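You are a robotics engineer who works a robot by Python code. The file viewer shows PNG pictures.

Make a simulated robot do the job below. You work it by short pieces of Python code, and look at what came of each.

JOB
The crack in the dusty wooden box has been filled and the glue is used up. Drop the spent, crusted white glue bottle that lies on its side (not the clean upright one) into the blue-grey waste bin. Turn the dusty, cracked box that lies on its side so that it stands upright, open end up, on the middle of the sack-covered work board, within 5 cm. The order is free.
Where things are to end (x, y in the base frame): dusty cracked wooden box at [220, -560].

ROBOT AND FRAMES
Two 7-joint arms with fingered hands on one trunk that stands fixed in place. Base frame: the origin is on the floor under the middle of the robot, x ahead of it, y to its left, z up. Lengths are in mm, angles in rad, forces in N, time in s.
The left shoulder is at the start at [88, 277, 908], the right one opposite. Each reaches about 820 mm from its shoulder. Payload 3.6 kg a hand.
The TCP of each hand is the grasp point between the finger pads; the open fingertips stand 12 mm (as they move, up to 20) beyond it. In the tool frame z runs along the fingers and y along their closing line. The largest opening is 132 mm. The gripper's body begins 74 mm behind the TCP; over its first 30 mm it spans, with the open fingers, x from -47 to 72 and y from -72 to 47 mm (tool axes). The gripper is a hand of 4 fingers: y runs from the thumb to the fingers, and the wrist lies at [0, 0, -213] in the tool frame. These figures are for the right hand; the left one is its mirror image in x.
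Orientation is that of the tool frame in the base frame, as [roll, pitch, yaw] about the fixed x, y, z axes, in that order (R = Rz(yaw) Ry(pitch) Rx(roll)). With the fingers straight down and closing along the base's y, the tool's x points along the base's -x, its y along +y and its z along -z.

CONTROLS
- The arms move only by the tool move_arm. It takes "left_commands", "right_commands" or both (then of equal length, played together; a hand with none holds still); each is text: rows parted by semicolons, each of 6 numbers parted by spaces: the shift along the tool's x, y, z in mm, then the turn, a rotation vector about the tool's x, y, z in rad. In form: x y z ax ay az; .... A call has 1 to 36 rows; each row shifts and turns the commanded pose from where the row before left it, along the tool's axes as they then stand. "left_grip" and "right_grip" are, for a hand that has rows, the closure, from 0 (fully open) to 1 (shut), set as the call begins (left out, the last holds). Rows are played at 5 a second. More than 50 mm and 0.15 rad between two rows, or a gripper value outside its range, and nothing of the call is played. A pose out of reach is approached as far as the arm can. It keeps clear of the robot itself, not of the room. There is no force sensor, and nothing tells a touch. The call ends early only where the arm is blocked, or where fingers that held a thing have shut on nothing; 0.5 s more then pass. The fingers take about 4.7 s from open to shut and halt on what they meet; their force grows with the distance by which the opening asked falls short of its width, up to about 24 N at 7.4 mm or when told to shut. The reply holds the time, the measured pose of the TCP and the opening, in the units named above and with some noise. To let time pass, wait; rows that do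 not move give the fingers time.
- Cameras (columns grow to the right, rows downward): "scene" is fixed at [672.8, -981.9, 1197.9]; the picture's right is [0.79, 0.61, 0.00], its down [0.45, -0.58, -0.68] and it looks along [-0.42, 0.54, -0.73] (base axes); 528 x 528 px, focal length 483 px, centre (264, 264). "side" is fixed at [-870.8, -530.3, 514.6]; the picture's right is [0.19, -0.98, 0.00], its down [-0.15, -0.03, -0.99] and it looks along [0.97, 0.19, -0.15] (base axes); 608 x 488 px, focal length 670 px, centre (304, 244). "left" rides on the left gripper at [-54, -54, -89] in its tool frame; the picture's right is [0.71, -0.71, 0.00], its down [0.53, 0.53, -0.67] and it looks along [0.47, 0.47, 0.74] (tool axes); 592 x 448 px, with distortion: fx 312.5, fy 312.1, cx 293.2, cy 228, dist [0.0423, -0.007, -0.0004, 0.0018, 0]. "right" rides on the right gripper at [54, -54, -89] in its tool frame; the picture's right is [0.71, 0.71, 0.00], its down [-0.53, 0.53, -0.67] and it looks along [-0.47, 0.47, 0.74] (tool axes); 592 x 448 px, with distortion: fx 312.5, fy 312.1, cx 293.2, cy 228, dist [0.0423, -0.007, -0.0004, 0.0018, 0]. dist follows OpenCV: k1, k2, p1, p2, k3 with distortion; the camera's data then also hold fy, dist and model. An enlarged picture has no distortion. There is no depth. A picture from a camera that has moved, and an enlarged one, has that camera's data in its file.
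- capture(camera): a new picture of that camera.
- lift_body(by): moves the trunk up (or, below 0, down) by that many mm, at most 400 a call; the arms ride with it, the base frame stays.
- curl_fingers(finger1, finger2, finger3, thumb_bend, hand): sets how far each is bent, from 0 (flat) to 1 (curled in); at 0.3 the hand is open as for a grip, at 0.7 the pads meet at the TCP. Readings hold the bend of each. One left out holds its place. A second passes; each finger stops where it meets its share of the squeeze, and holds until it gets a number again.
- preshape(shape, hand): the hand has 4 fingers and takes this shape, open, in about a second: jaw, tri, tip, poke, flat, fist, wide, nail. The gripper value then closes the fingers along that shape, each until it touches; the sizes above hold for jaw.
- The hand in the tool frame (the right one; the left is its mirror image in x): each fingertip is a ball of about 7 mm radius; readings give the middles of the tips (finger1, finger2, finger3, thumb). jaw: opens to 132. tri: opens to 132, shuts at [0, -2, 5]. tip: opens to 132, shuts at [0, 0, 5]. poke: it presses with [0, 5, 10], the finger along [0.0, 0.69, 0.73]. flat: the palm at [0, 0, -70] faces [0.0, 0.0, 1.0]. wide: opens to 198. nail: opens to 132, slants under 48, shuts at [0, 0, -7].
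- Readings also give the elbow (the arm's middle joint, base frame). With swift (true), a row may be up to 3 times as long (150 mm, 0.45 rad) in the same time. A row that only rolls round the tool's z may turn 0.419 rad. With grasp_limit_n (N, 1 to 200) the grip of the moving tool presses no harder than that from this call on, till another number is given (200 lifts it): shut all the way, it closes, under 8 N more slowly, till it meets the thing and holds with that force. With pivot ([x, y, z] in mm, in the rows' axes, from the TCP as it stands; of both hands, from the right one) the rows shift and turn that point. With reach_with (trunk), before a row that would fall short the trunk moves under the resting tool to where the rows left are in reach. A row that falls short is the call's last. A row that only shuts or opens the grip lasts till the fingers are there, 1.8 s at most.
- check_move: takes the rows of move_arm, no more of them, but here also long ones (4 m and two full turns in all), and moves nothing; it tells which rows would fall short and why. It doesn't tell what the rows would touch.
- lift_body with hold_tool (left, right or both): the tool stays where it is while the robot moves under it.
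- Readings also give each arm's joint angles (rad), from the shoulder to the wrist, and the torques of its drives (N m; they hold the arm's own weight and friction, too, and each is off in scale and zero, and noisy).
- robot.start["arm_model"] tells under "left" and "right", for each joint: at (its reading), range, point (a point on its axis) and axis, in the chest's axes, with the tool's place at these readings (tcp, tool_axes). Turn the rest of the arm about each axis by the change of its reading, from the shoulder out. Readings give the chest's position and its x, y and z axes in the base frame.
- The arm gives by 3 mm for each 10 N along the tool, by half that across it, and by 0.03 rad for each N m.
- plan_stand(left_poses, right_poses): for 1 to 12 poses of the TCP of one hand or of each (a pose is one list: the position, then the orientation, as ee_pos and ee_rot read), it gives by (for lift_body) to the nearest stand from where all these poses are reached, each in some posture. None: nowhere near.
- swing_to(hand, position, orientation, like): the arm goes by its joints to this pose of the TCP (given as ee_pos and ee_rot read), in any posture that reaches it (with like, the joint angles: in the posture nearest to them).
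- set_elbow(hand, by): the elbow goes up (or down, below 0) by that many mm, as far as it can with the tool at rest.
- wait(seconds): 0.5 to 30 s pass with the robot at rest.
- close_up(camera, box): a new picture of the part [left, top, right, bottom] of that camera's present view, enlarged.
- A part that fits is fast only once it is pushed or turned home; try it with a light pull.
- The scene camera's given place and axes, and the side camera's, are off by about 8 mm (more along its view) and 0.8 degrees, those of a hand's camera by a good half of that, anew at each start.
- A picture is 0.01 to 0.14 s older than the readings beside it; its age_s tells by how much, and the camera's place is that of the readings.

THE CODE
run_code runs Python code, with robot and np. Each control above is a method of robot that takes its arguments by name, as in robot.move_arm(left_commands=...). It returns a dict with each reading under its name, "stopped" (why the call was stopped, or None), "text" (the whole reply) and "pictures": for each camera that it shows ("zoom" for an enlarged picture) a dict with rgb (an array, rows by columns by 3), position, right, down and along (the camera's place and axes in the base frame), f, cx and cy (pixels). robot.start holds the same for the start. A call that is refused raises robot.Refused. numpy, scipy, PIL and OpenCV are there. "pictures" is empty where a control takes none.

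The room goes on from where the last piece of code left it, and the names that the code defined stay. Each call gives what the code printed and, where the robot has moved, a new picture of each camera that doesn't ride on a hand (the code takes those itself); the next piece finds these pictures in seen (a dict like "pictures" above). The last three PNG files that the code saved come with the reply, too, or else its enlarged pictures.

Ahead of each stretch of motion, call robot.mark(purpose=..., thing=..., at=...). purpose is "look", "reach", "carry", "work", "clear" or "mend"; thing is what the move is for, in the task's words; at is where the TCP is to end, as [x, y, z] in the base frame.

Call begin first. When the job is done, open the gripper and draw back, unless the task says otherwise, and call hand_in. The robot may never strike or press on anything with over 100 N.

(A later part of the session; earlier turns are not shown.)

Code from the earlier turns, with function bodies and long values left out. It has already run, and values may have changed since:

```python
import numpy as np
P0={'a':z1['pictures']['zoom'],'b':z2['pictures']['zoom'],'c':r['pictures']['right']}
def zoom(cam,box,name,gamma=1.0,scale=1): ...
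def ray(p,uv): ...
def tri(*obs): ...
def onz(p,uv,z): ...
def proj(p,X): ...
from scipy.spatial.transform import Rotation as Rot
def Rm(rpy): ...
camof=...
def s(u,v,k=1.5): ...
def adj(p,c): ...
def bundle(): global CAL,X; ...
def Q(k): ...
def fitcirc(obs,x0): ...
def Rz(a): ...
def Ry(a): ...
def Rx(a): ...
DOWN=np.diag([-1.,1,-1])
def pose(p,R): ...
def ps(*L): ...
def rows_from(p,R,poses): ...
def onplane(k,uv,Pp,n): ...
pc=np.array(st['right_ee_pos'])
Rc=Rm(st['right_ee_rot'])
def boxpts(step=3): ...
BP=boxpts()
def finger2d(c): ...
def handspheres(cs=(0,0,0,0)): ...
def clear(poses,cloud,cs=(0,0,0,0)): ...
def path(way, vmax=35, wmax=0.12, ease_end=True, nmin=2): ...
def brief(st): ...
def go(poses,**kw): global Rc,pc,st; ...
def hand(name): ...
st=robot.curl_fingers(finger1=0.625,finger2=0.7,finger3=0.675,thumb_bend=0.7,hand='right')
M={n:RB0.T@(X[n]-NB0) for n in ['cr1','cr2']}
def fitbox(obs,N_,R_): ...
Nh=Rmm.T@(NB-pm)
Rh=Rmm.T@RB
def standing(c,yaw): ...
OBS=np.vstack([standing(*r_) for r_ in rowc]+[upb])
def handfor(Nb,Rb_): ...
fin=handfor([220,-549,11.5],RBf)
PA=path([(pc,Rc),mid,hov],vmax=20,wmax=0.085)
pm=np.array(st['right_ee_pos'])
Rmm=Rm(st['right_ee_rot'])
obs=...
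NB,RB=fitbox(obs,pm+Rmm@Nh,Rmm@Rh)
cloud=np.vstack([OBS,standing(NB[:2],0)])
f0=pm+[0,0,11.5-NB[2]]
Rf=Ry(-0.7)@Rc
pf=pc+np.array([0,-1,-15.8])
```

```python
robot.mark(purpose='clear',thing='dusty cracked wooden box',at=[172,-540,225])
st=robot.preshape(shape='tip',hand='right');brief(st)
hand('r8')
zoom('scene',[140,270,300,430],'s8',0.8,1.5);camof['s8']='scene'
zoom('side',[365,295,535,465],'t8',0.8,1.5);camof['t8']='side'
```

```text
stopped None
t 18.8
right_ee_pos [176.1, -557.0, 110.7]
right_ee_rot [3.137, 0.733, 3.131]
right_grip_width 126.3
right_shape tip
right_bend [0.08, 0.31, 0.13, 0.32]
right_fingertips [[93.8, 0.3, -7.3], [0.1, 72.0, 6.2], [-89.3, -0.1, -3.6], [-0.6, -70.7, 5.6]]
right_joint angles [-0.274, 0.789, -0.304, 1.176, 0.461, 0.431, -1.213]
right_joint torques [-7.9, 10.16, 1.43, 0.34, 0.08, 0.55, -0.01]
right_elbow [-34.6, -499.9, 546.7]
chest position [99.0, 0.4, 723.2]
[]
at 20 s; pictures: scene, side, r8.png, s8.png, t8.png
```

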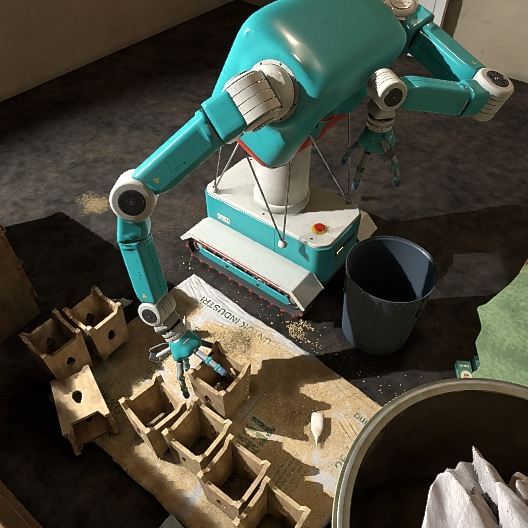

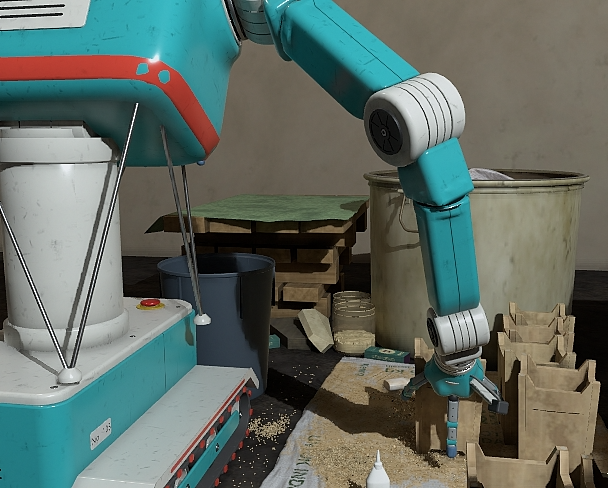

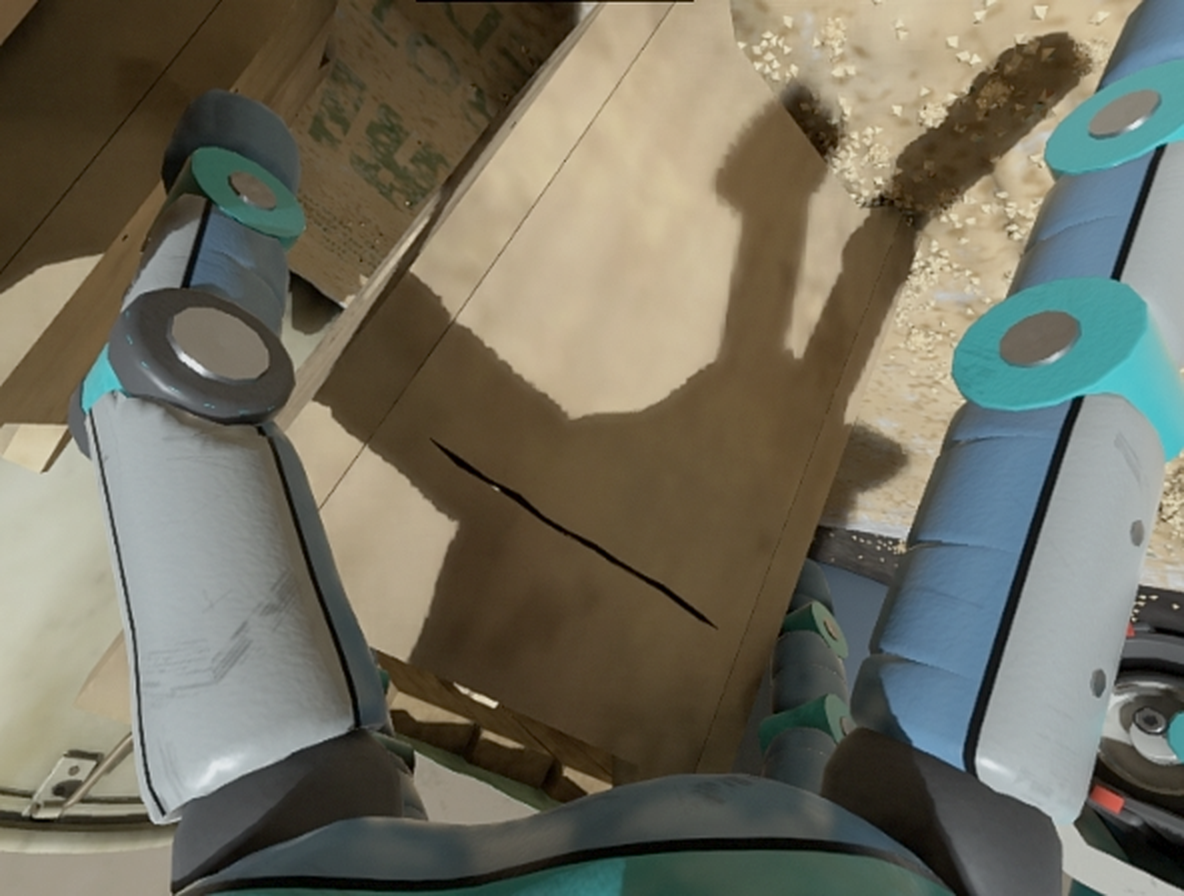

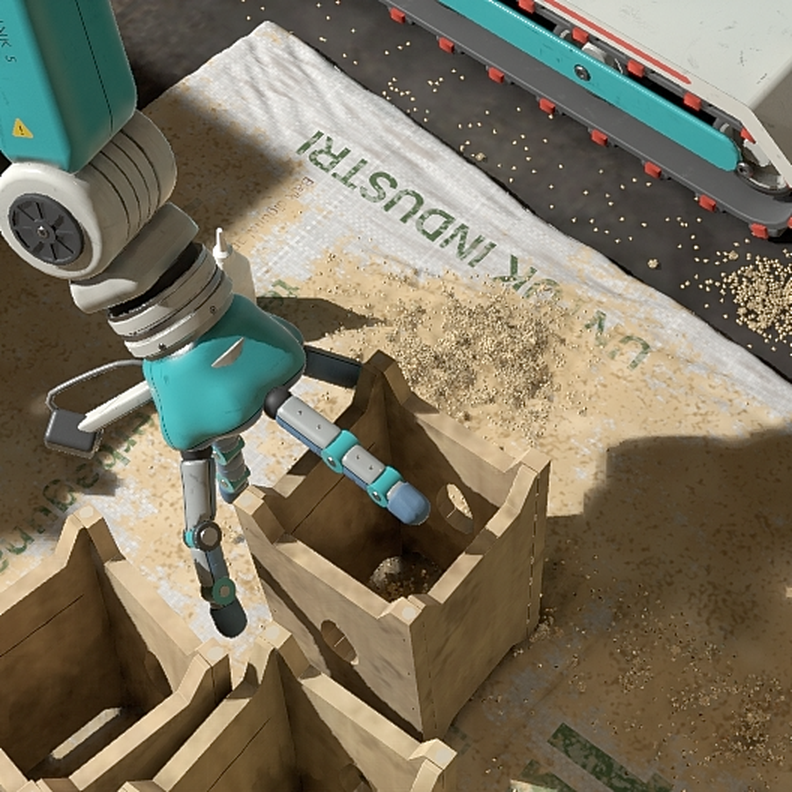

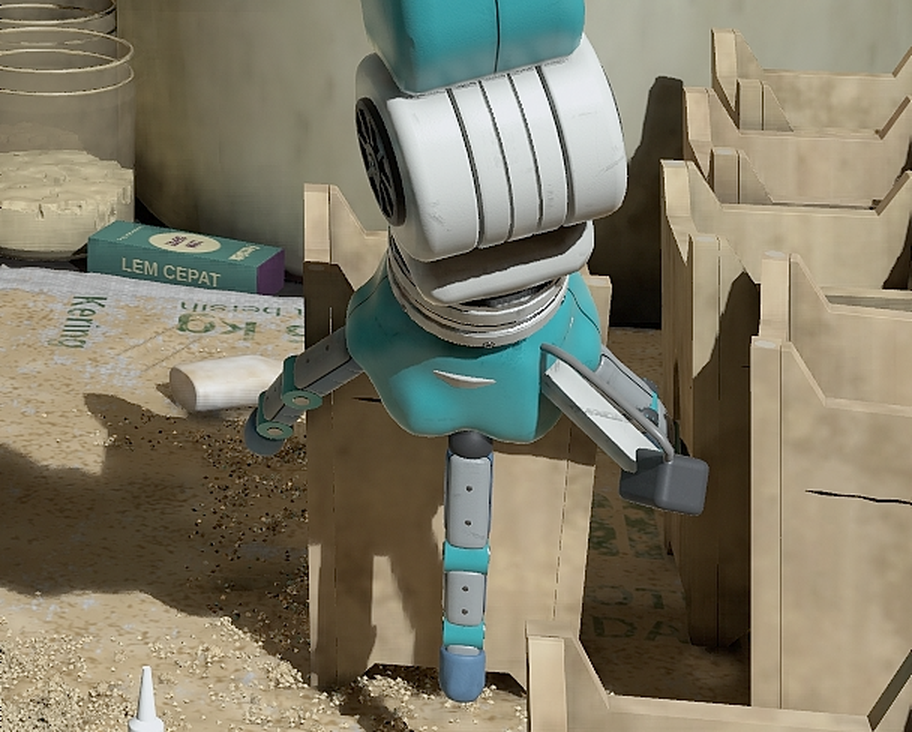

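```python
obs=[('T-x+y','t8',s(311,686)),('T+x+y','t8',s(304,262)),('B+x+y','t8',s(304,184)),('T+x-y','t8',s(612,280)),
('T+x-y','s8',s(233,496)),('T+x+y','s8',s(379,350)),('B+x+y','s8',s(549,460)),('B+x-y','s8',s(409,622)),('B-x-y','s8',s(427,742)),
('cr1','r8',s(718,629,2)),('cr2','r8',s(430,438,2)),('T+x-y','r8',s(73,709,2))]
NB,RB=fitbox(obs,NB-[0,0,15],RB);print(NB.round(1),RB.round(3))
cloud=np.vstack([OBS,BP@RB.T+NB])
bp={}
for n,k,uv,z in [('base mid','j',s(293,180),23),('neck','j',s(135,139),23),
 ('g l base','g',s(300,225),23),('g r base','g',s(447,235),23),('g l sh','g',s(293,385),23),('g r sh','g',s(442,395),23),('g neck','g',s(361,478),23),
 ('r5 a','r5',s(40,472,2),23),('r5 b','r5',s(40,557,2),23),('r5 c','r5',s(120,478,2),23),('r5 d','r5',s(125,559,2),23)]:
    bp[n]=onz(Q(k),uv,z);print(n,bp[n])
bc=np.mean([bp[n] for n in ['g l base','g r base','g l sh','g r sh']],0)
ax=X['btip']-(bp['g l base']+bp['g r base'])/2;byaw=np.degrees(np.arctan2(ax[1],ax[0]));print(bc,byaw)
Rb=Rz(byaw)@Ry(-3)@DOWN
out=(np.array([168,-546,215.]),Rz(-4)@Ry(-32)@DOWN)
PA1=path([(pc,Rc),(pc+[-12,5,45],Rc),out],vmax=30,wmax=0.1,ease_end=False)
for (p,R),c in zip(PA1,clear(PA1,cloud,(-.4,0,-.4,0))): print(p.round(0),c)
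pre=(bc+[-1,2,52],Rb)
PA2=path([out,(np.array([260,-500,232.]),Rz(-25)@Ry(-18)@DOWN),(np.array([400,-458,175.]),Rz(-52)@Ry(-6)@DOWN),pre],vmax=38,wmax=0.125)
for (p,R),c in zip(PA2,clear(PA2,cloud,(-.4,0,-.4,0))): print(p.round(0),c)
print(robot.check_move(right_commands=rows_from(pc,Rc,PA1+PA2+[(bc+[0,0,4],Rb)]))['text'])
```

```text
res [-0.4 -0.  -0.3  2.3  0.3  0.2 -0.7  2.1  0.4  2.9 -0.7 -0.9  0.2 -0.5
  0.   1.2 -0.2  6.8 -0.5  2.3 -0.2  1.8 -0.7  1.2]
[ 219.9 -551.1   12.4] [[ 0.007 -0.031 -0.999]
 [-0.007  0.999 -0.031]
 [ 1.     0.007  0.006]]
base mid [ 444.1 -435.6   23. ]
neck [ 477.2 -490.2   23. ]
g l base [ 433.7 -449.    23. ]
g r base [ 461.6 -430.4   23. ]
g l sh [ 453.6 -481.5   23. ]
g r sh [ 481.2 -463.    23. ]
g neck [ 477.4 -490.    23. ]
r5 a [ 450.5 -477.4   23. ]
r5 b [ 481.8 -460.6   23. ]
r5 c [ 438.6 -457.3   23. ]
r5 d [ 468.3 -438.3   23. ]
[ 457.525 -455.975   23.   ] -59.401948512912035
[ 173. -557.  119.] (4, 'f2')
[ 166. -555.  140.] (9, 'f2')
[ 165. -552.  167.] (8, 'th')
[ 166. -549.  194.] (10, 'th')
[ 168. -546.  215.] (27, 'th')
[ 176. -541.  219.] (30, 'th')
[ 194. -531.  226.] (36, 'th')
[ 217. -519.  230.] (36, 'f1')
[ 243. -507.  232.] (34, 'f1')
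[ 270. -496.  231.] (51, 'f1')
[ 299. -485.  226.] (51, 'th')
[ 329. -475.  215.] (35, 'th')
[ 360. -466.  201.] (33, 'th')
[ 389. -460.  183.] (51, 'th')
[ 415. -457.  160.] (75, 'th')
[ 434. -455.  131.] (85, 'cam')
[ 447. -454.  103.] (88, 'cam')
[ 454. -454.   85.] (92, 'cam')
[ 457. -454.   75.] (94, 'cam')
every row is in reach
right fingertips at the last pose, as now bent (base frame): [[410.0, -375.0, 30.0], [520.0, -420.0, 23.0], [506.0, -538.0, 43.0], [395.0, -494.0, 23.0]]
at 22 s; pictures: scene, side
```

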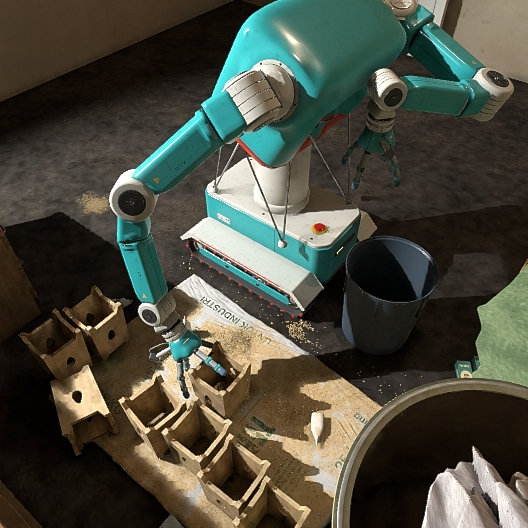

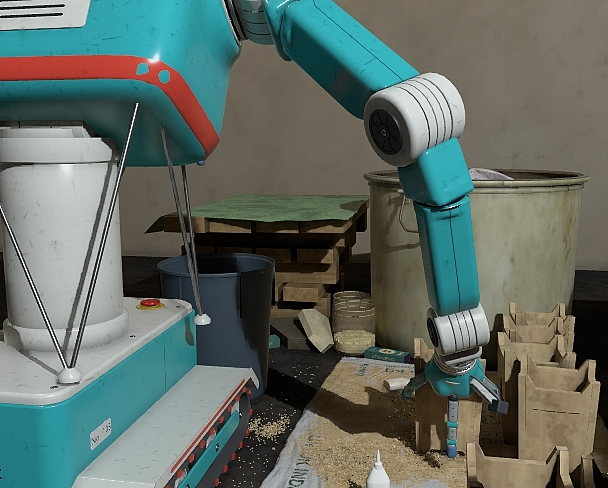

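```python
out=(np.array([166,-550,215.]),Rz(-1)@Ry(-33)@DOWN)
PA1=path([(pc,Rc),(pc+[-13,4,45],Rc),out],vmax=30,wmax=0.1,ease_end=False)
print(clear(PA1,cloud,(-.4,0,-.4,0)))
robot.mark(purpose='clear',thing='dusty cracked wooden box',at=[166,-550,215])
go(PA1)
if st['stopped'] is None:
    PA2=path([out,(np.array([260,-500,234.]),Rz(-25)@Ry(-18)@DOWN),(np.array([400,-458,177.]),Rz(-52)@Ry(-6)@DOWN),pre],vmax=38,wmax=0.125)
    robot.mark(purpose='reach',thing='spent crusted white glue bottle',at=[458,-456,27])
    go(PA2,right_grip=0.5)
hand('r9')
zoom('scene',[260,350,380,470],'s9',0.8,1.5);camof['s9']='scene'
zoom('side',[340,310,490,460],'t9',0.8,1.5);camof['t9']='side'
```

```text
[(4, 'f2'), (9, 'f2'), (10, 'f2'), (10, 'th'), (28, 'th')]
stopped None
t 23.6
right_ee_pos [167.5, -552.5, 215.3]
right_ee_rot [-3.137, 0.578, 3.123]
right_grip_width 132.0
right_shape tip
right_bend [0.07, 0.3, 0.06, 0.3]
right_fingertips [[93.9, -0.3, -7.0], [0.3, 72.4, 5.2], [-96.7, -0.4, -8.7], [0.1, -72.1, 4.9]]
right_joint angles [-0.661, 0.929, -0.024, 1.756, 0.536, 0.037, -1.215]
right_joint torques [-9.45, 6.89, 1.96, 1.18, -0.05, 0.55, 0.02]
right_elbow [-79.7, -520.6, 648.8]
chest position [98.9, 0.4, 723.2]
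["right joints allow a turn about the tool's z of: [5.061, -3.665]"]
err [ 1.5 -2.5  0.3] [-0.004 -0.002 -0.004]
stopped None
t 26.9
right_ee_pos [456.8, -456.1, 76.1]
right_ee_rot [-3.139, 0.054, 2.11]
right_grip_width 65.5
right_shape tip
right_bend [0.1, 0.5, 0.09, 0.5]
right_fingertips [[91.0, 0.1, -5.3], [-0.3, 38.9, 4.3], [-91.6, -0.7, -5.0], [-0.2, -40.2, 6.0]]
right_joint angles [0.597, 0.48, 0.017, 0.993, 0.438, -1.11, -0.625]
right_joint torques [6.64, 9.63, 1.43, 3.99, -0.13, -0.09, 0.06]
right_elbow [203.1, -403.4, 434.0]
chest position [99.2, 0.4, 723.2]
["right joints allow a turn about the tool's z of: [4.712, -2.793]"]
err [ 0.3 -2.1  1.1] [-0.003  0.001  0.005]
at 27 s; pictures: scene, side, r9.png, s9.png, t9.png
```

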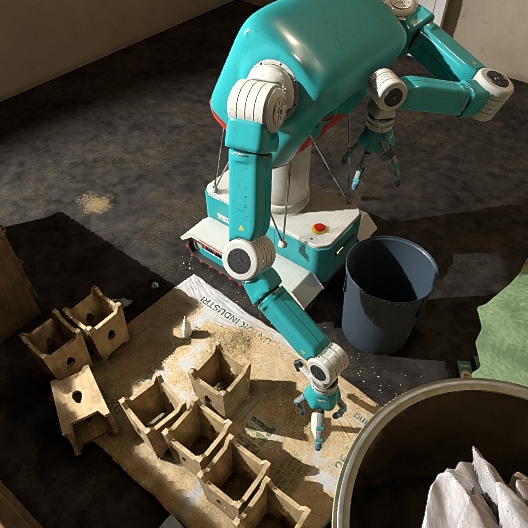

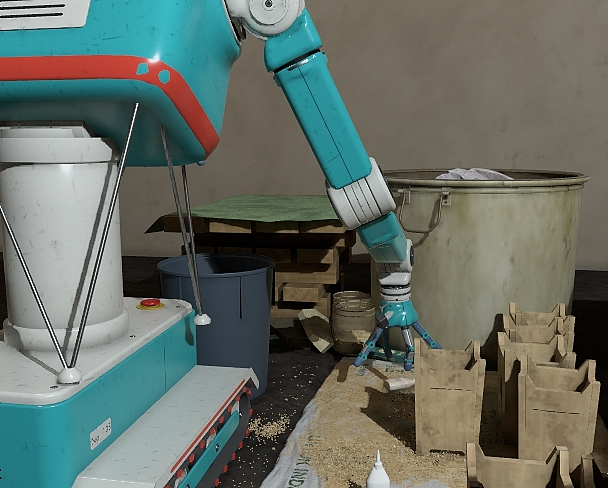

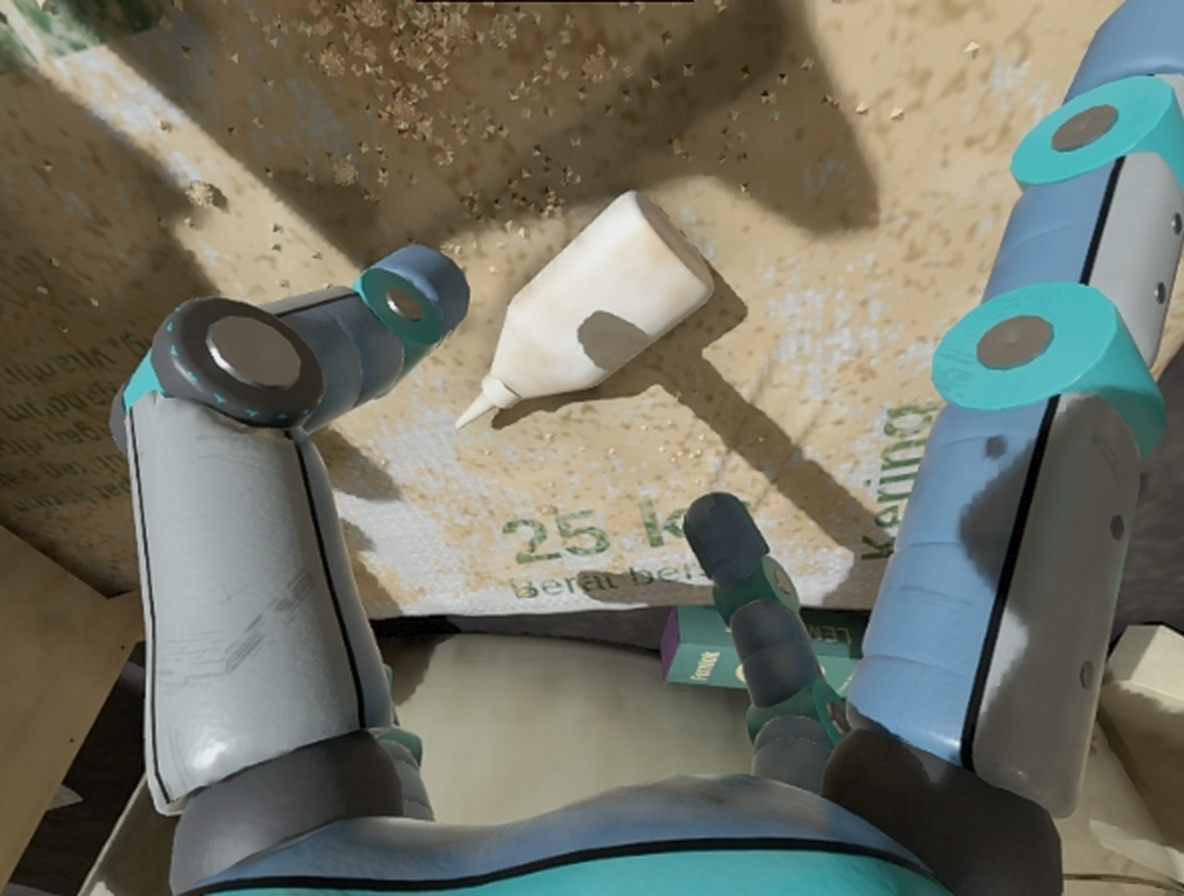

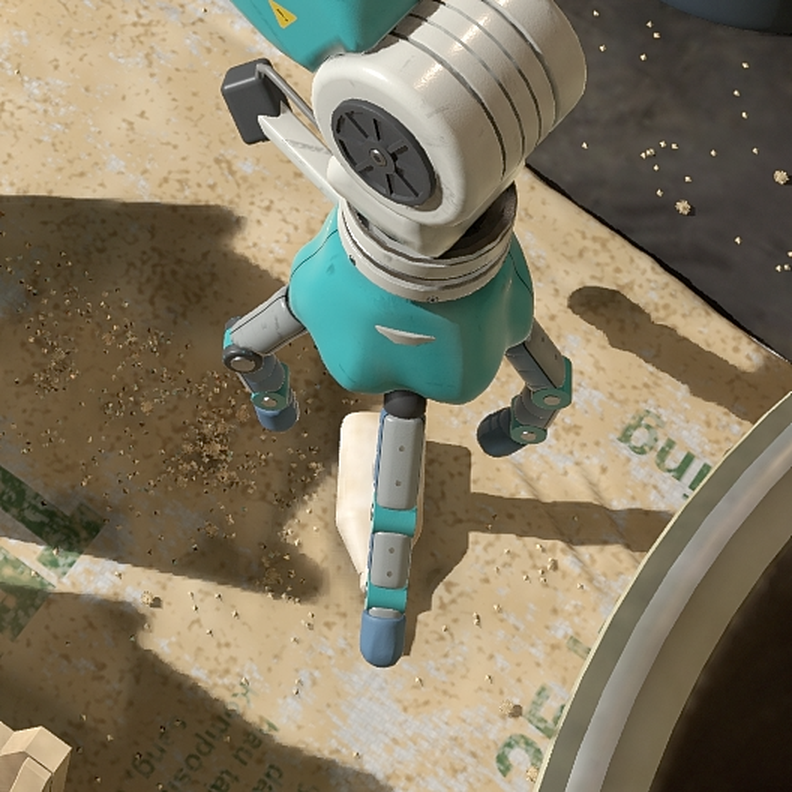

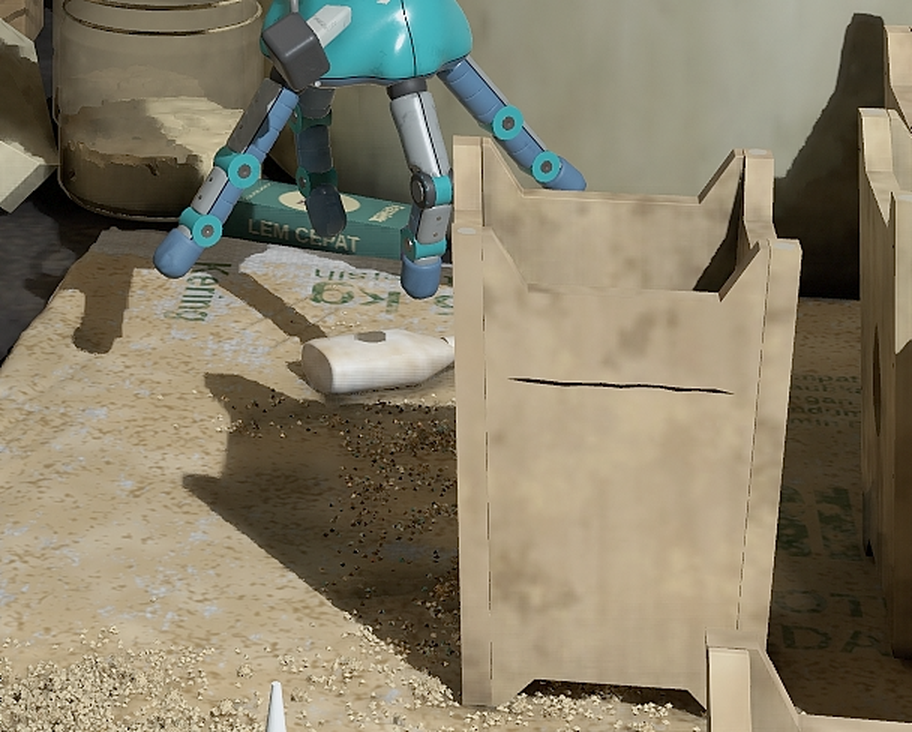

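```python
print(tri((Q('r9'),s(458,426,2)),(Q('g'),s(356,585)),(Q('i'),s(733,299))))
pm=np.array(st['right_ee_pos']);Rmm=Rm(st['right_ee_rot'])
for uv in [(458,426),(499,391),(512,299),(597,385),(634,191),(713,285)]:
    q=onz(Q('r9'),s(*uv,2),23);q2=onz(P0['r9'],s(*uv,2),23);print(uv,q,(Rmm.T@(q-pm)).round(1),(Rmm.T@(q2-pm)).round(1))
tp=[pm+Rmm@np.array(t) for t in st['right_fingertips']]
print(proj(Q('t9'),tp)*1.5,proj(Q('s9'),tp)*1.5,proj(Q('r9'),tp)*2)
print('bin',fitcirc([('k',s(90,245)),('k',s(300,90)),('k',s(615,310)),('k',s(400,472)),('k',s(500,145)),('k',s(180,400)),('l',s(98,203)),('l',s(770,185)),('l',s(450,131)),('l',s(400,256))],[420,-90,275,118]))
print(st['left_ee_pos'],st['left_elbow'])
```

```text
(array([ 489.7, -510. ,   22.2]), [0.7, 0.4, 0.6])
(458, 426) [ 488.8 -508.8   23. ] [-58.7   0.5  56.3] [-59.5   2.7  56.4]
(499, 391) [ 478.8 -491.9   23. ] [-39.1   0.6  55.3] [-40.1   2.7  55.3]
(512, 299) [ 451.4 -478.4   23. ] [-13.5 -15.9  53.9] [-14.9 -13.6  54. ]
(597, 385) [ 482.9 -463.6   23. ] [-16.9  18.7  54. ] [-18.2  20.5  54.1]
(634, 191) [ 432.1 -443.    23. ] [ 26.8 -14.3  51.8] [ 24.9 -12.1  51.9]
(713, 285) [ 459.1 -428.4   23. ] [25.4 16.3 51.8] [23.5 18.1 51.9]
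[[168.9003802  263.76784913]
 [327.97012632 222.26710194]
 [562.2191082  194.51357411]
 [415.96549039 283.90136606]] [[401.18361407 197.60645828]
 [494.30898259 432.48144655]
 [381.79611817 642.40610331]
 [283.42053378 410.5514139 ]] [[1168.97829519   39.4190372 ]
 [ 715.01622213  520.53623028]
 [ 338.24827729  646.45447456]
 [ 429.86005112  291.76950475]]
bin (array([422.6, -87.9, 269. , 119.7]), array([0.1, 0.4, 0.1, 0.3, 0.3, 0.4, 0.2, 0.7, 1.3, 0.2]))
[288.7, -33.7, 485.3] [439.3, 204.4, 640.1]
at 27 s; pictures: none, as the robot has not moved
```

```python
pb=np.array([458.8,-455.5,26.5])
robot.mark(purpose='reach',thing='spent crusted white glue bottle',at=[459,-456,27])
go(path([(pc,Rc),(pb,Rb)],vmax=18),right_grip=0.56)
if st['stopped'] is None:
    go([(pc,Rc)],right_grip=1,grasp_limit_n=10)
hand('r10')
zoom('scene',[260,350,380,470],'s10',0.8,1.5);camof['s10']='scene'
zoom('side',[350,320,440,410],'t10',0.8,1.5);camof['t10']='side'
```

```text
stopped None
t 28.5
right_ee_pos [458.6, -455.7, 28.4]
right_ee_rot [-3.139, 0.054, 2.108]
right_grip_width 56.5
right_shape tip
right_bend [0.05, 0.52, 0.11, 0.53]
right_fingertips [[95.8, -0.1, -11.0], [-0.6, 36.1, 5.3], [-90.0, 0.1, -4.2], [-0.2, -34.9, 5.7]]
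right_joint angles [0.761, 0.438, 0.007, 0.562, 0.464, -0.859, -0.744]
right_joint torques [8.55, 9.3, 0.86, 3.26, -0.08, 0.02, 0.03]
right_elbow [252.0, -380.4, 443.8]
chest position [99.3, 0.4, 723.1]
["right joints allow a turn about the tool's z of: [4.189, -2.443]"]
err [-0.2 -0.2  1.9] [-0.003  0.001  0.003]
stopped None
t 30.5
right_ee_pos [458.4, -455.8, 28.5]
right_ee_rot [-3.141, 0.055, 2.107]
right_grip_width 29.1
right_shape tip
right_bend [0.14, 0.61, 0.17, 0.62]
right_fingertips [[87.6, -0.2, -3.4], [-0.2, 23.5, 5.2], [-84.4, 0.2, -1.0], [-0.4, -17.6, 4.9]]
right_joint angles [0.761, 0.438, 0.007, 0.564, 0.463, -0.859, -0.742]
right_joint torques [9.05, 9.53, 0.72, 2.96, 0.0, 0.01, 0.07]
right_elbow [252.5, -383.7, 441.1]
chest position [99.3, 0.4, 723.1]
["right joints allow a turn about the tool's z of: [4.189, -2.443]"]
err [-0.4 -0.3  2. ] [-0.003 -0.001  0.002]
at 31 s; pictures: scene, side, r10.png, s10.png, t10.png
```

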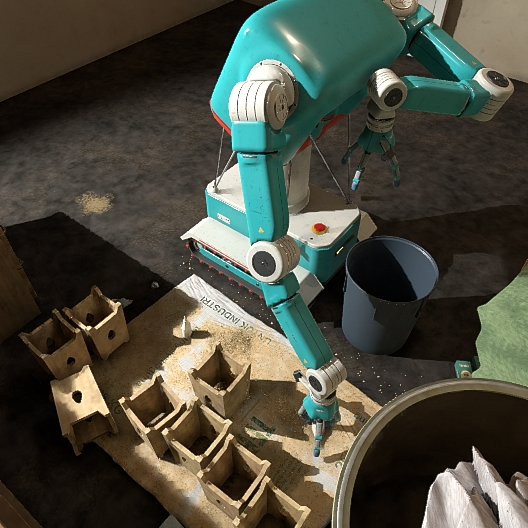

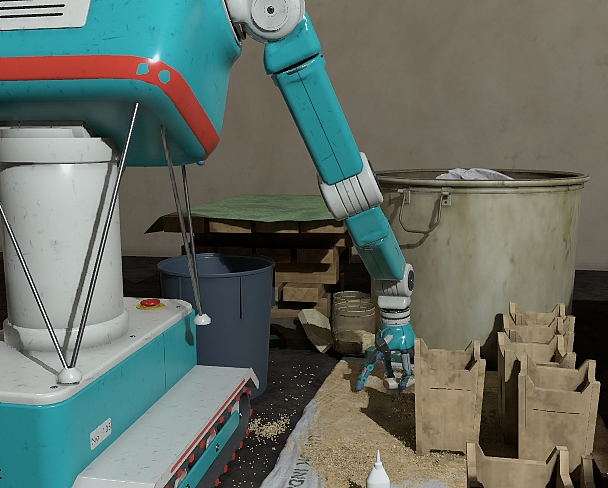

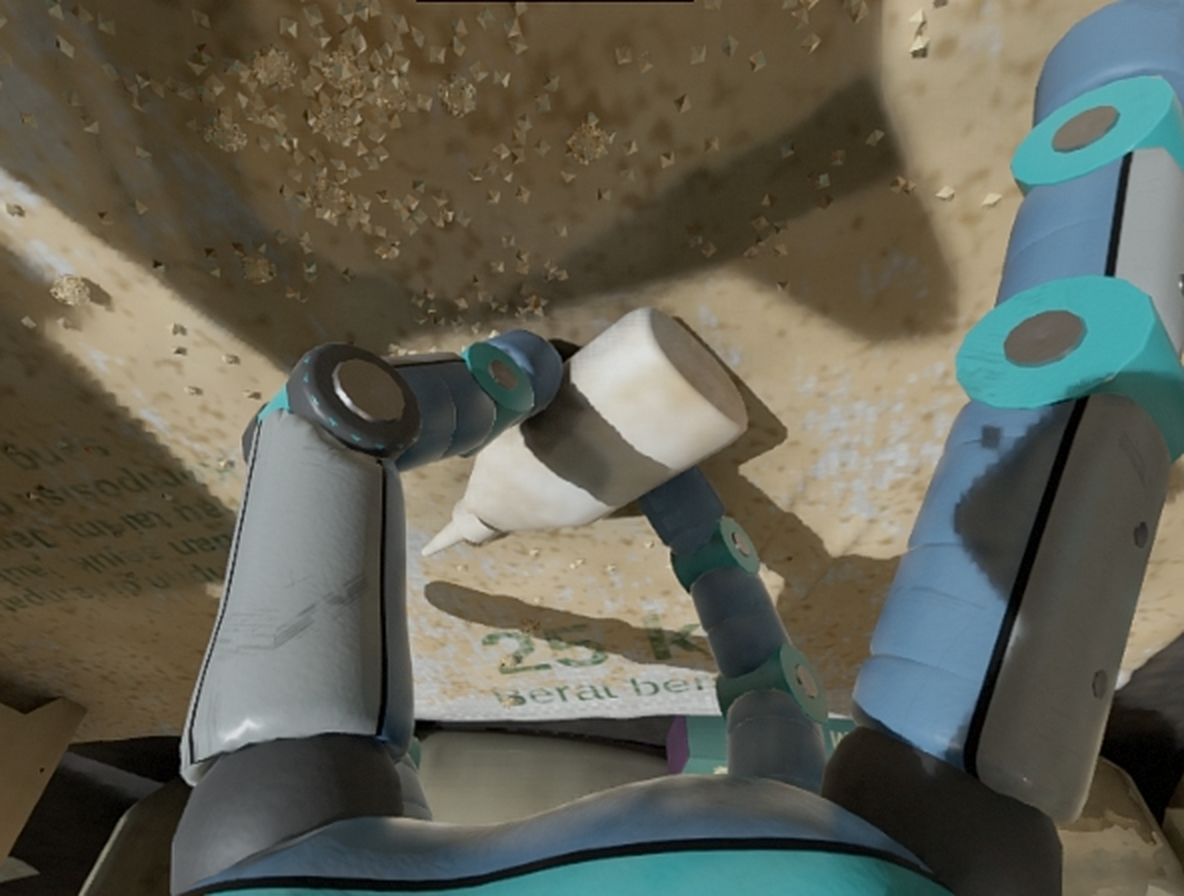

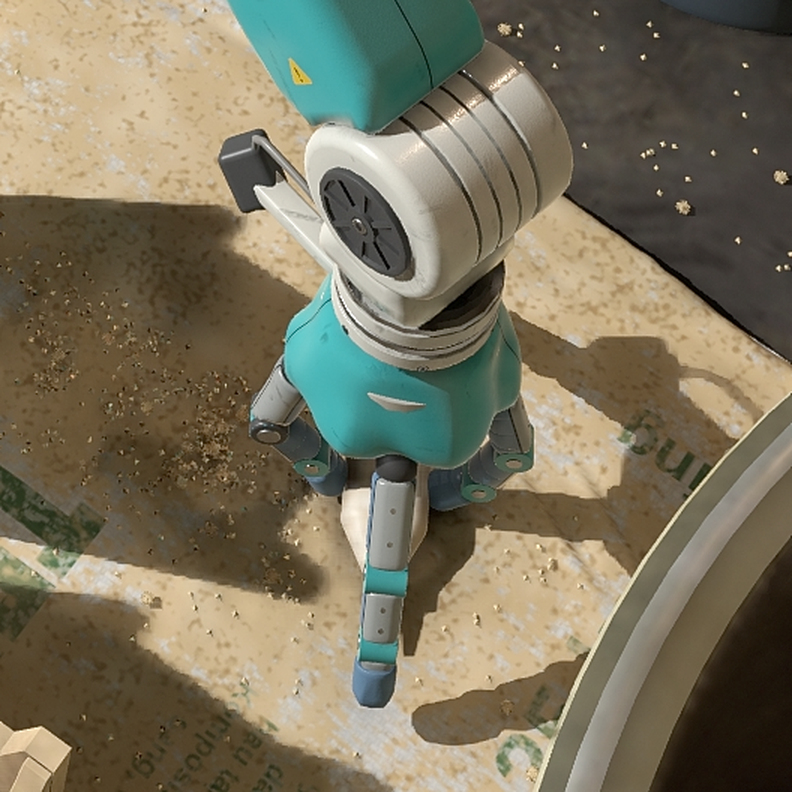

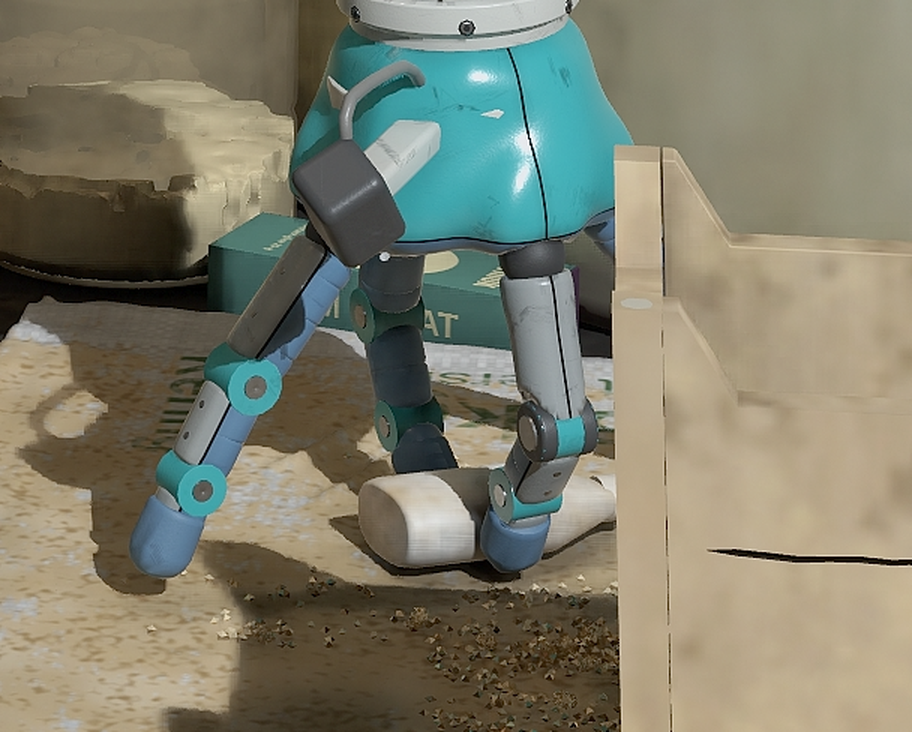

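```python
an=np.linspace(0,2*np.pi,200)
BIN=np.array([[423+r_*np.cos(a_),-88+r_*np.sin(a_),z_] for a_ in an for r_,z_ in [(120,270),(110,270)]+[(100+15*z_/270,z_) for z_ in range(0,270,10)]])
DRUM=np.array([[872+274*np.cos(a_),-613+274*np.sin(a_),z_] for a_ in an for z_ in range(0,431,10)])
H,_=handspheres();Hl=H[:,:3]*[-1,1,1];LH=Hl@Rm(st['left_ee_rot']).T+np.array(st['left_ee_pos'])
Rd=Rz(-12)@Rx(22)@DOWN;pd_=np.array([421,-100,296.]);print(Rd[:,2],pd_-213*Rd[:,2])
PA=path([(pc,Rc),(pc+[-3,6,70],Rz(-57)@Rx(1)@Ry(-3)@DOWN),(np.array([440,-345,272.]),Rz(-32)@Rx(12)@DOWN),(np.array([428,-215,322.]),Rz(-17)@Rx(20)@DOWN),(pd_,Rd)],vmax=36,wmax=0.11)
cs=(-.3,.75,-.3,.75)
for (p,R),c,c2,c3 in zip(PA,clear(PA,BIN,cs),clear(PA,DRUM,cs),clear(PA,LH,cs)): print(p.round(0),c,c2,c3)
print(robot.check_move(right_commands=rows_from(pc,Rc,PA))['text'])
```

```text
[ 0.07788509  0.36642054 -0.92718385] [ 404.41047578 -178.04757514  493.49016102]
[ 458. -455.   40.] (179, 'f1') (95, 'f3') (385, 'wrist')
[ 457. -453.   67.] (177, 'f1') (95, 'f3') (370, 'wrist')
[ 456. -449.  101.] (172, 'f1') (96, 'f3') (351, 'wrist')
[ 453. -440.  134.] (165, 'f1') (98, 'f3') (333, 'wrist')
[ 451. -428.  165.] (154, 'f1') (100, 'f3') (315, 'wrist')
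[ 449. -412.  195.] (142, 'f1') (104, 'f3') (298, 'wrist')
[ 446. -393.  223.] (128, 'f1') (111, 'f3') (282, 'wrist')
[ 443. -371.  249.] (109, 'f1') (121, 'f3') (266, 'wrist')
[ 440. -346.  271.] (92, 'f1') (136, 'f3') (250, 'wrist')
[ 437. -317.  290.] (76, 'f1') (154, 'f3') (231, 'wrist')
[ 434. -287.  305.] (57, 'f2') (176, 'f3') (212, 'wrist')
[ 431. -255.  316.] (42, 'f2') (201, 'f3') (187, 'wrist')
[ 429. -222.  322.] (38, 'th') (227, 'f3') (160, 'wrist')
[ 426. -188.  321.] (25, 'th') (255, 'f3') (134, 'wrist')
[ 424. -155.  315.] (30, 'th') (283, 'f3') (110, 'wrist')
[ 422. -127.  307.] (35, 'f3') (300, 'wrist') (94, 'wrist')
[ 421. -109.  300.] (31, 'f3') (310, 'wrist') (86, 'wrist')
[ 421. -100.  296.] (29, 'f3') (315, 'wrist') (82, 'wrist')
every row is in reach
right fingertips at the last pose, as now bent (base frame): [[337.0, -83.0, 298.0], [425.0, -77.0, 301.0], [501.0, -117.0, 296.0], [418.0, -114.0, 285.0]]
at 31 s; pictures: scene, side
```

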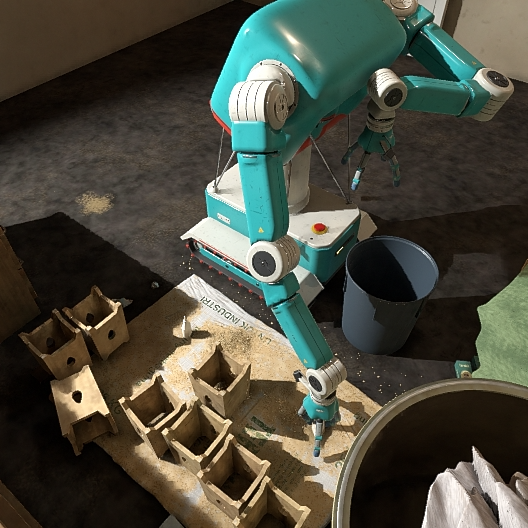

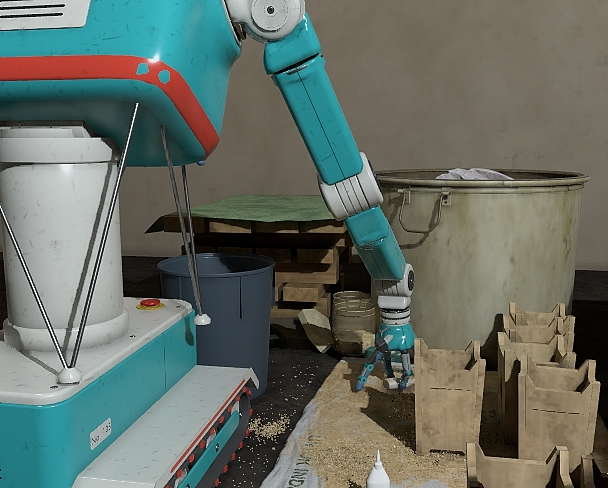

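```python
robot.mark(purpose='carry',thing='spent crusted white glue bottle',at=[421,-100,296])
go(PA)
hand('r11')
zoom('scene',[310,170,490,350],'s11',0.7,1.5);camof['s11']='scene'
zoom('side',[140,140,320,320],'t11',0.7,1.5);camof['t11']='side'
```

```text
stopped None
t 34.8
right_ee_pos [423.7, -101.1, 296.8]
right_ee_rot [2.759, 0.006, 2.929]
right_grip_width 29.2
right_shape tip
right_bend [0.27, 0.61, 0.27, 0.62]
right_fingertips [[75.5, 0.6, 4.3], [-0.2, 23.5, 5.2], [-75.9, 0.3, 4.2], [-0.4, -17.6, 4.9]]
right_joint angles [0.576, 0.309, -0.405, 2.032, 0.531, -1.655, -0.62]
right_joint torques [6.58, 1.44, 1.0, 4.64, 0.18, 0.4, 0.01]
right_elbow [183.5, -346.0, 410.8]
chest position [99.0, 0.4, 723.6]
["right joints allow a turn about the tool's z of: [1.396, -4.887]"]
err [ 2.7 -1.1  0.8] [-0.003 -0.006 -0.003]
at 35 s; pictures: scene, side, r11.png, s11.png, t11.png
```

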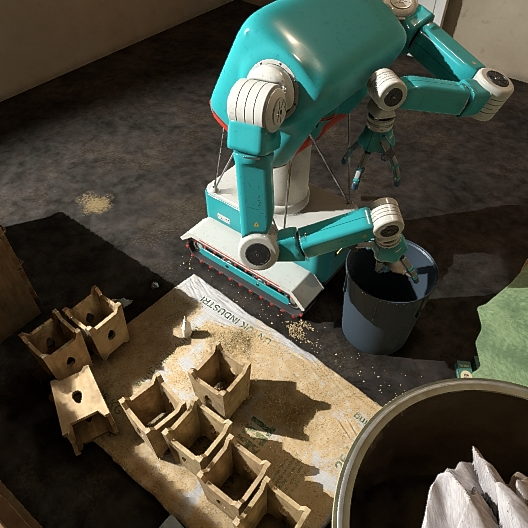

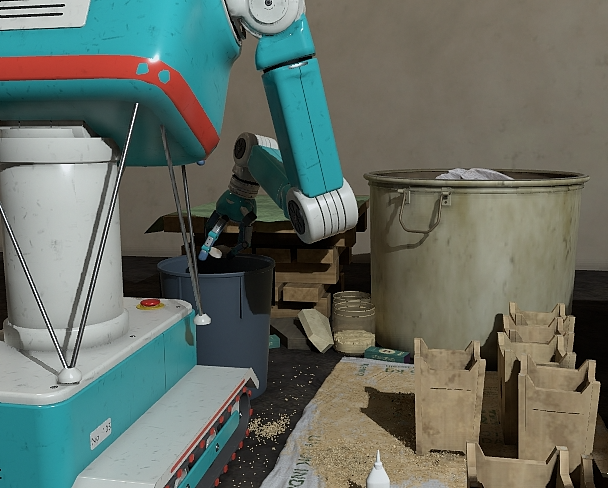

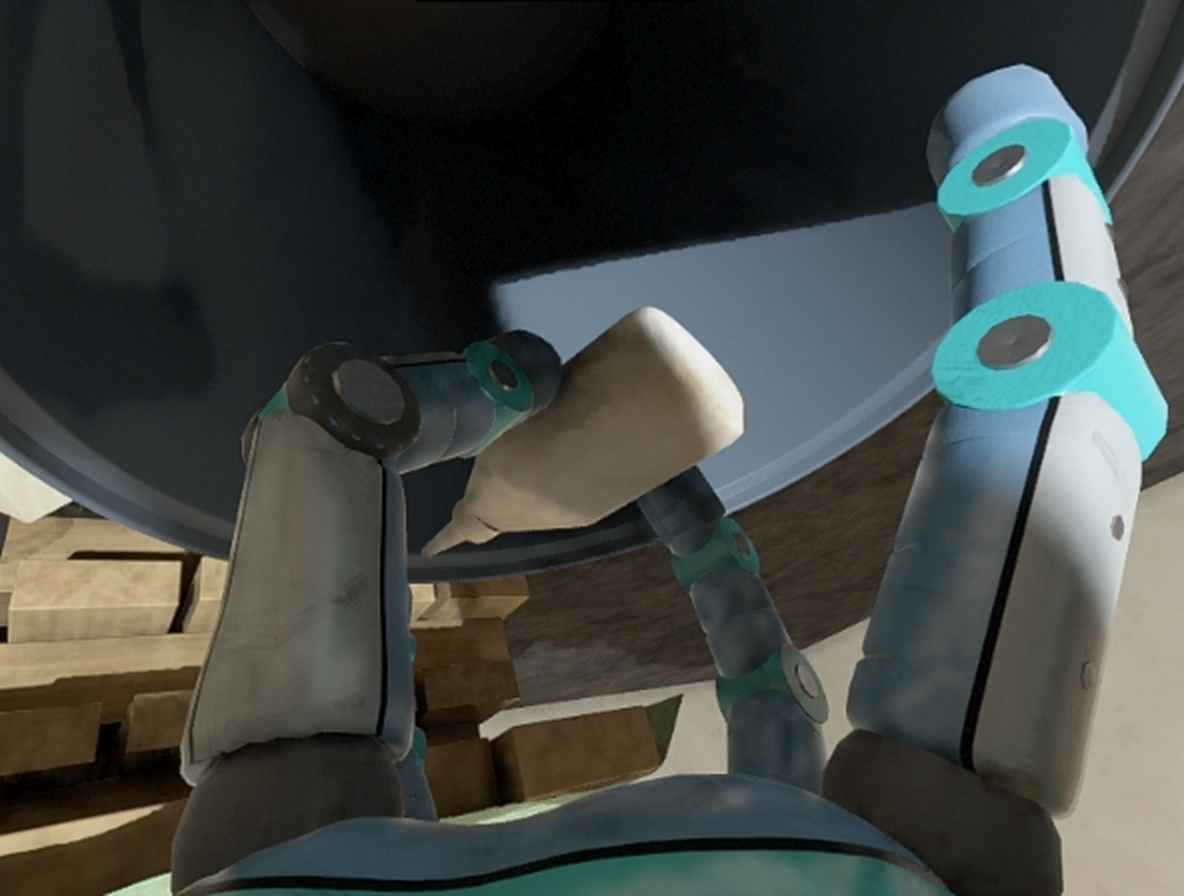

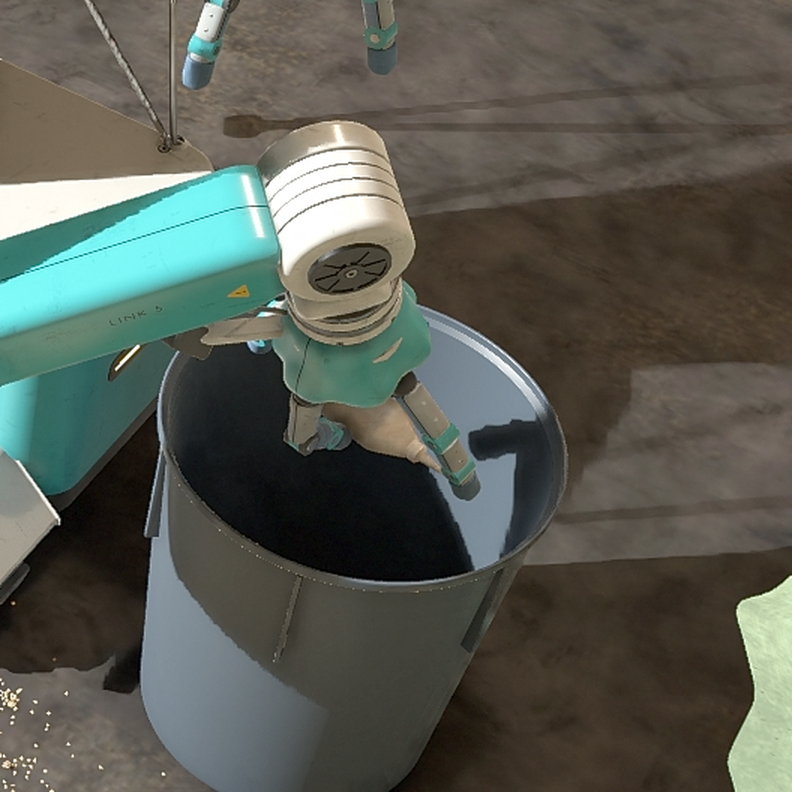

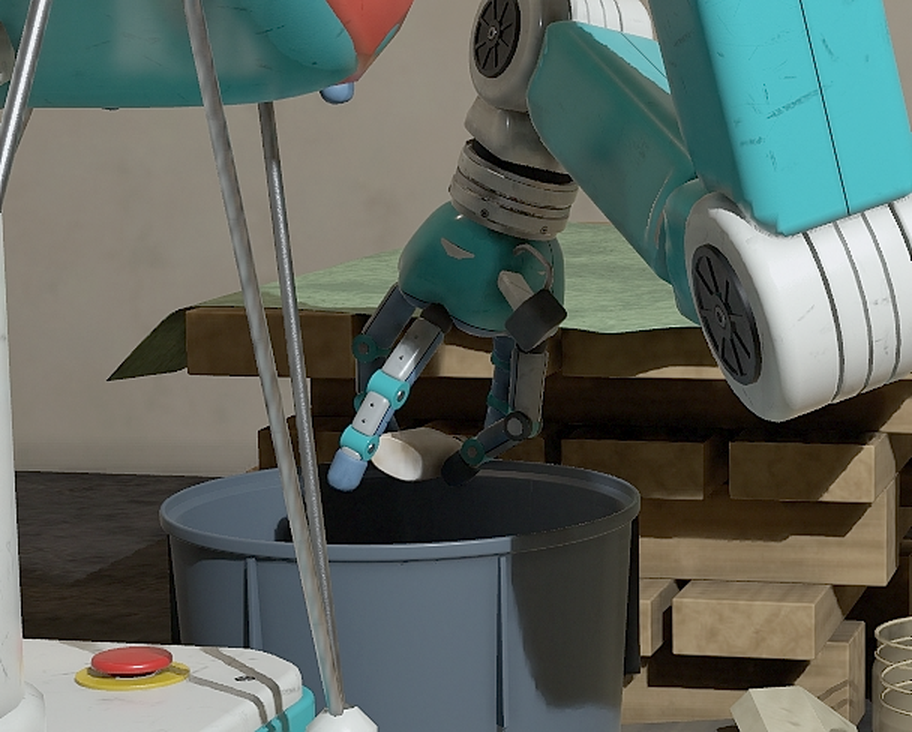

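```python
robot.mark(purpose='clear',thing='spent crusted white glue bottle',at=[421,-100,296])
go([(pc,Rc)],right_grip=0.45)
hand('r12')
zoom('right',[60,0,380,240],'r12z',0.4,1.5)
zoom('scene',[310,170,490,370],'s12',0.6,1.5);camof['s12']='scene'
```

```text
stopped None
t 36.2
right_ee_pos [423.6, -101.4, 296.6]
right_ee_rot [2.759, 0.006, 2.929]
right_grip_width 72.5
right_shape tip
right_bend [0.06, 0.48, 0.05, 0.48]
right_fingertips [[94.8, 0.5, -9.0], [0.9, 42.8, 4.4], [-96.0, 1.1, -8.8], [0.1, -43.2, 4.7]]
right_joint angles [0.574, 0.309, -0.405, 2.032, 0.532, -1.655, -0.62]
right_joint torques [7.23, 1.0, 1.19, 4.98, 0.14, 0.27, 0.01]
right_elbow [183.5, -346.0, 410.8]
chest position [99.1, 0.4, 723.5]
["right joints allow a turn about the tool's z of: [1.396, -4.887]"]
err [ 2.6 -1.4  0.6] [-0.003 -0.006 -0.003]
at 37 s; pictures: scene, side, r12.png, r12z.png, s12.png
```

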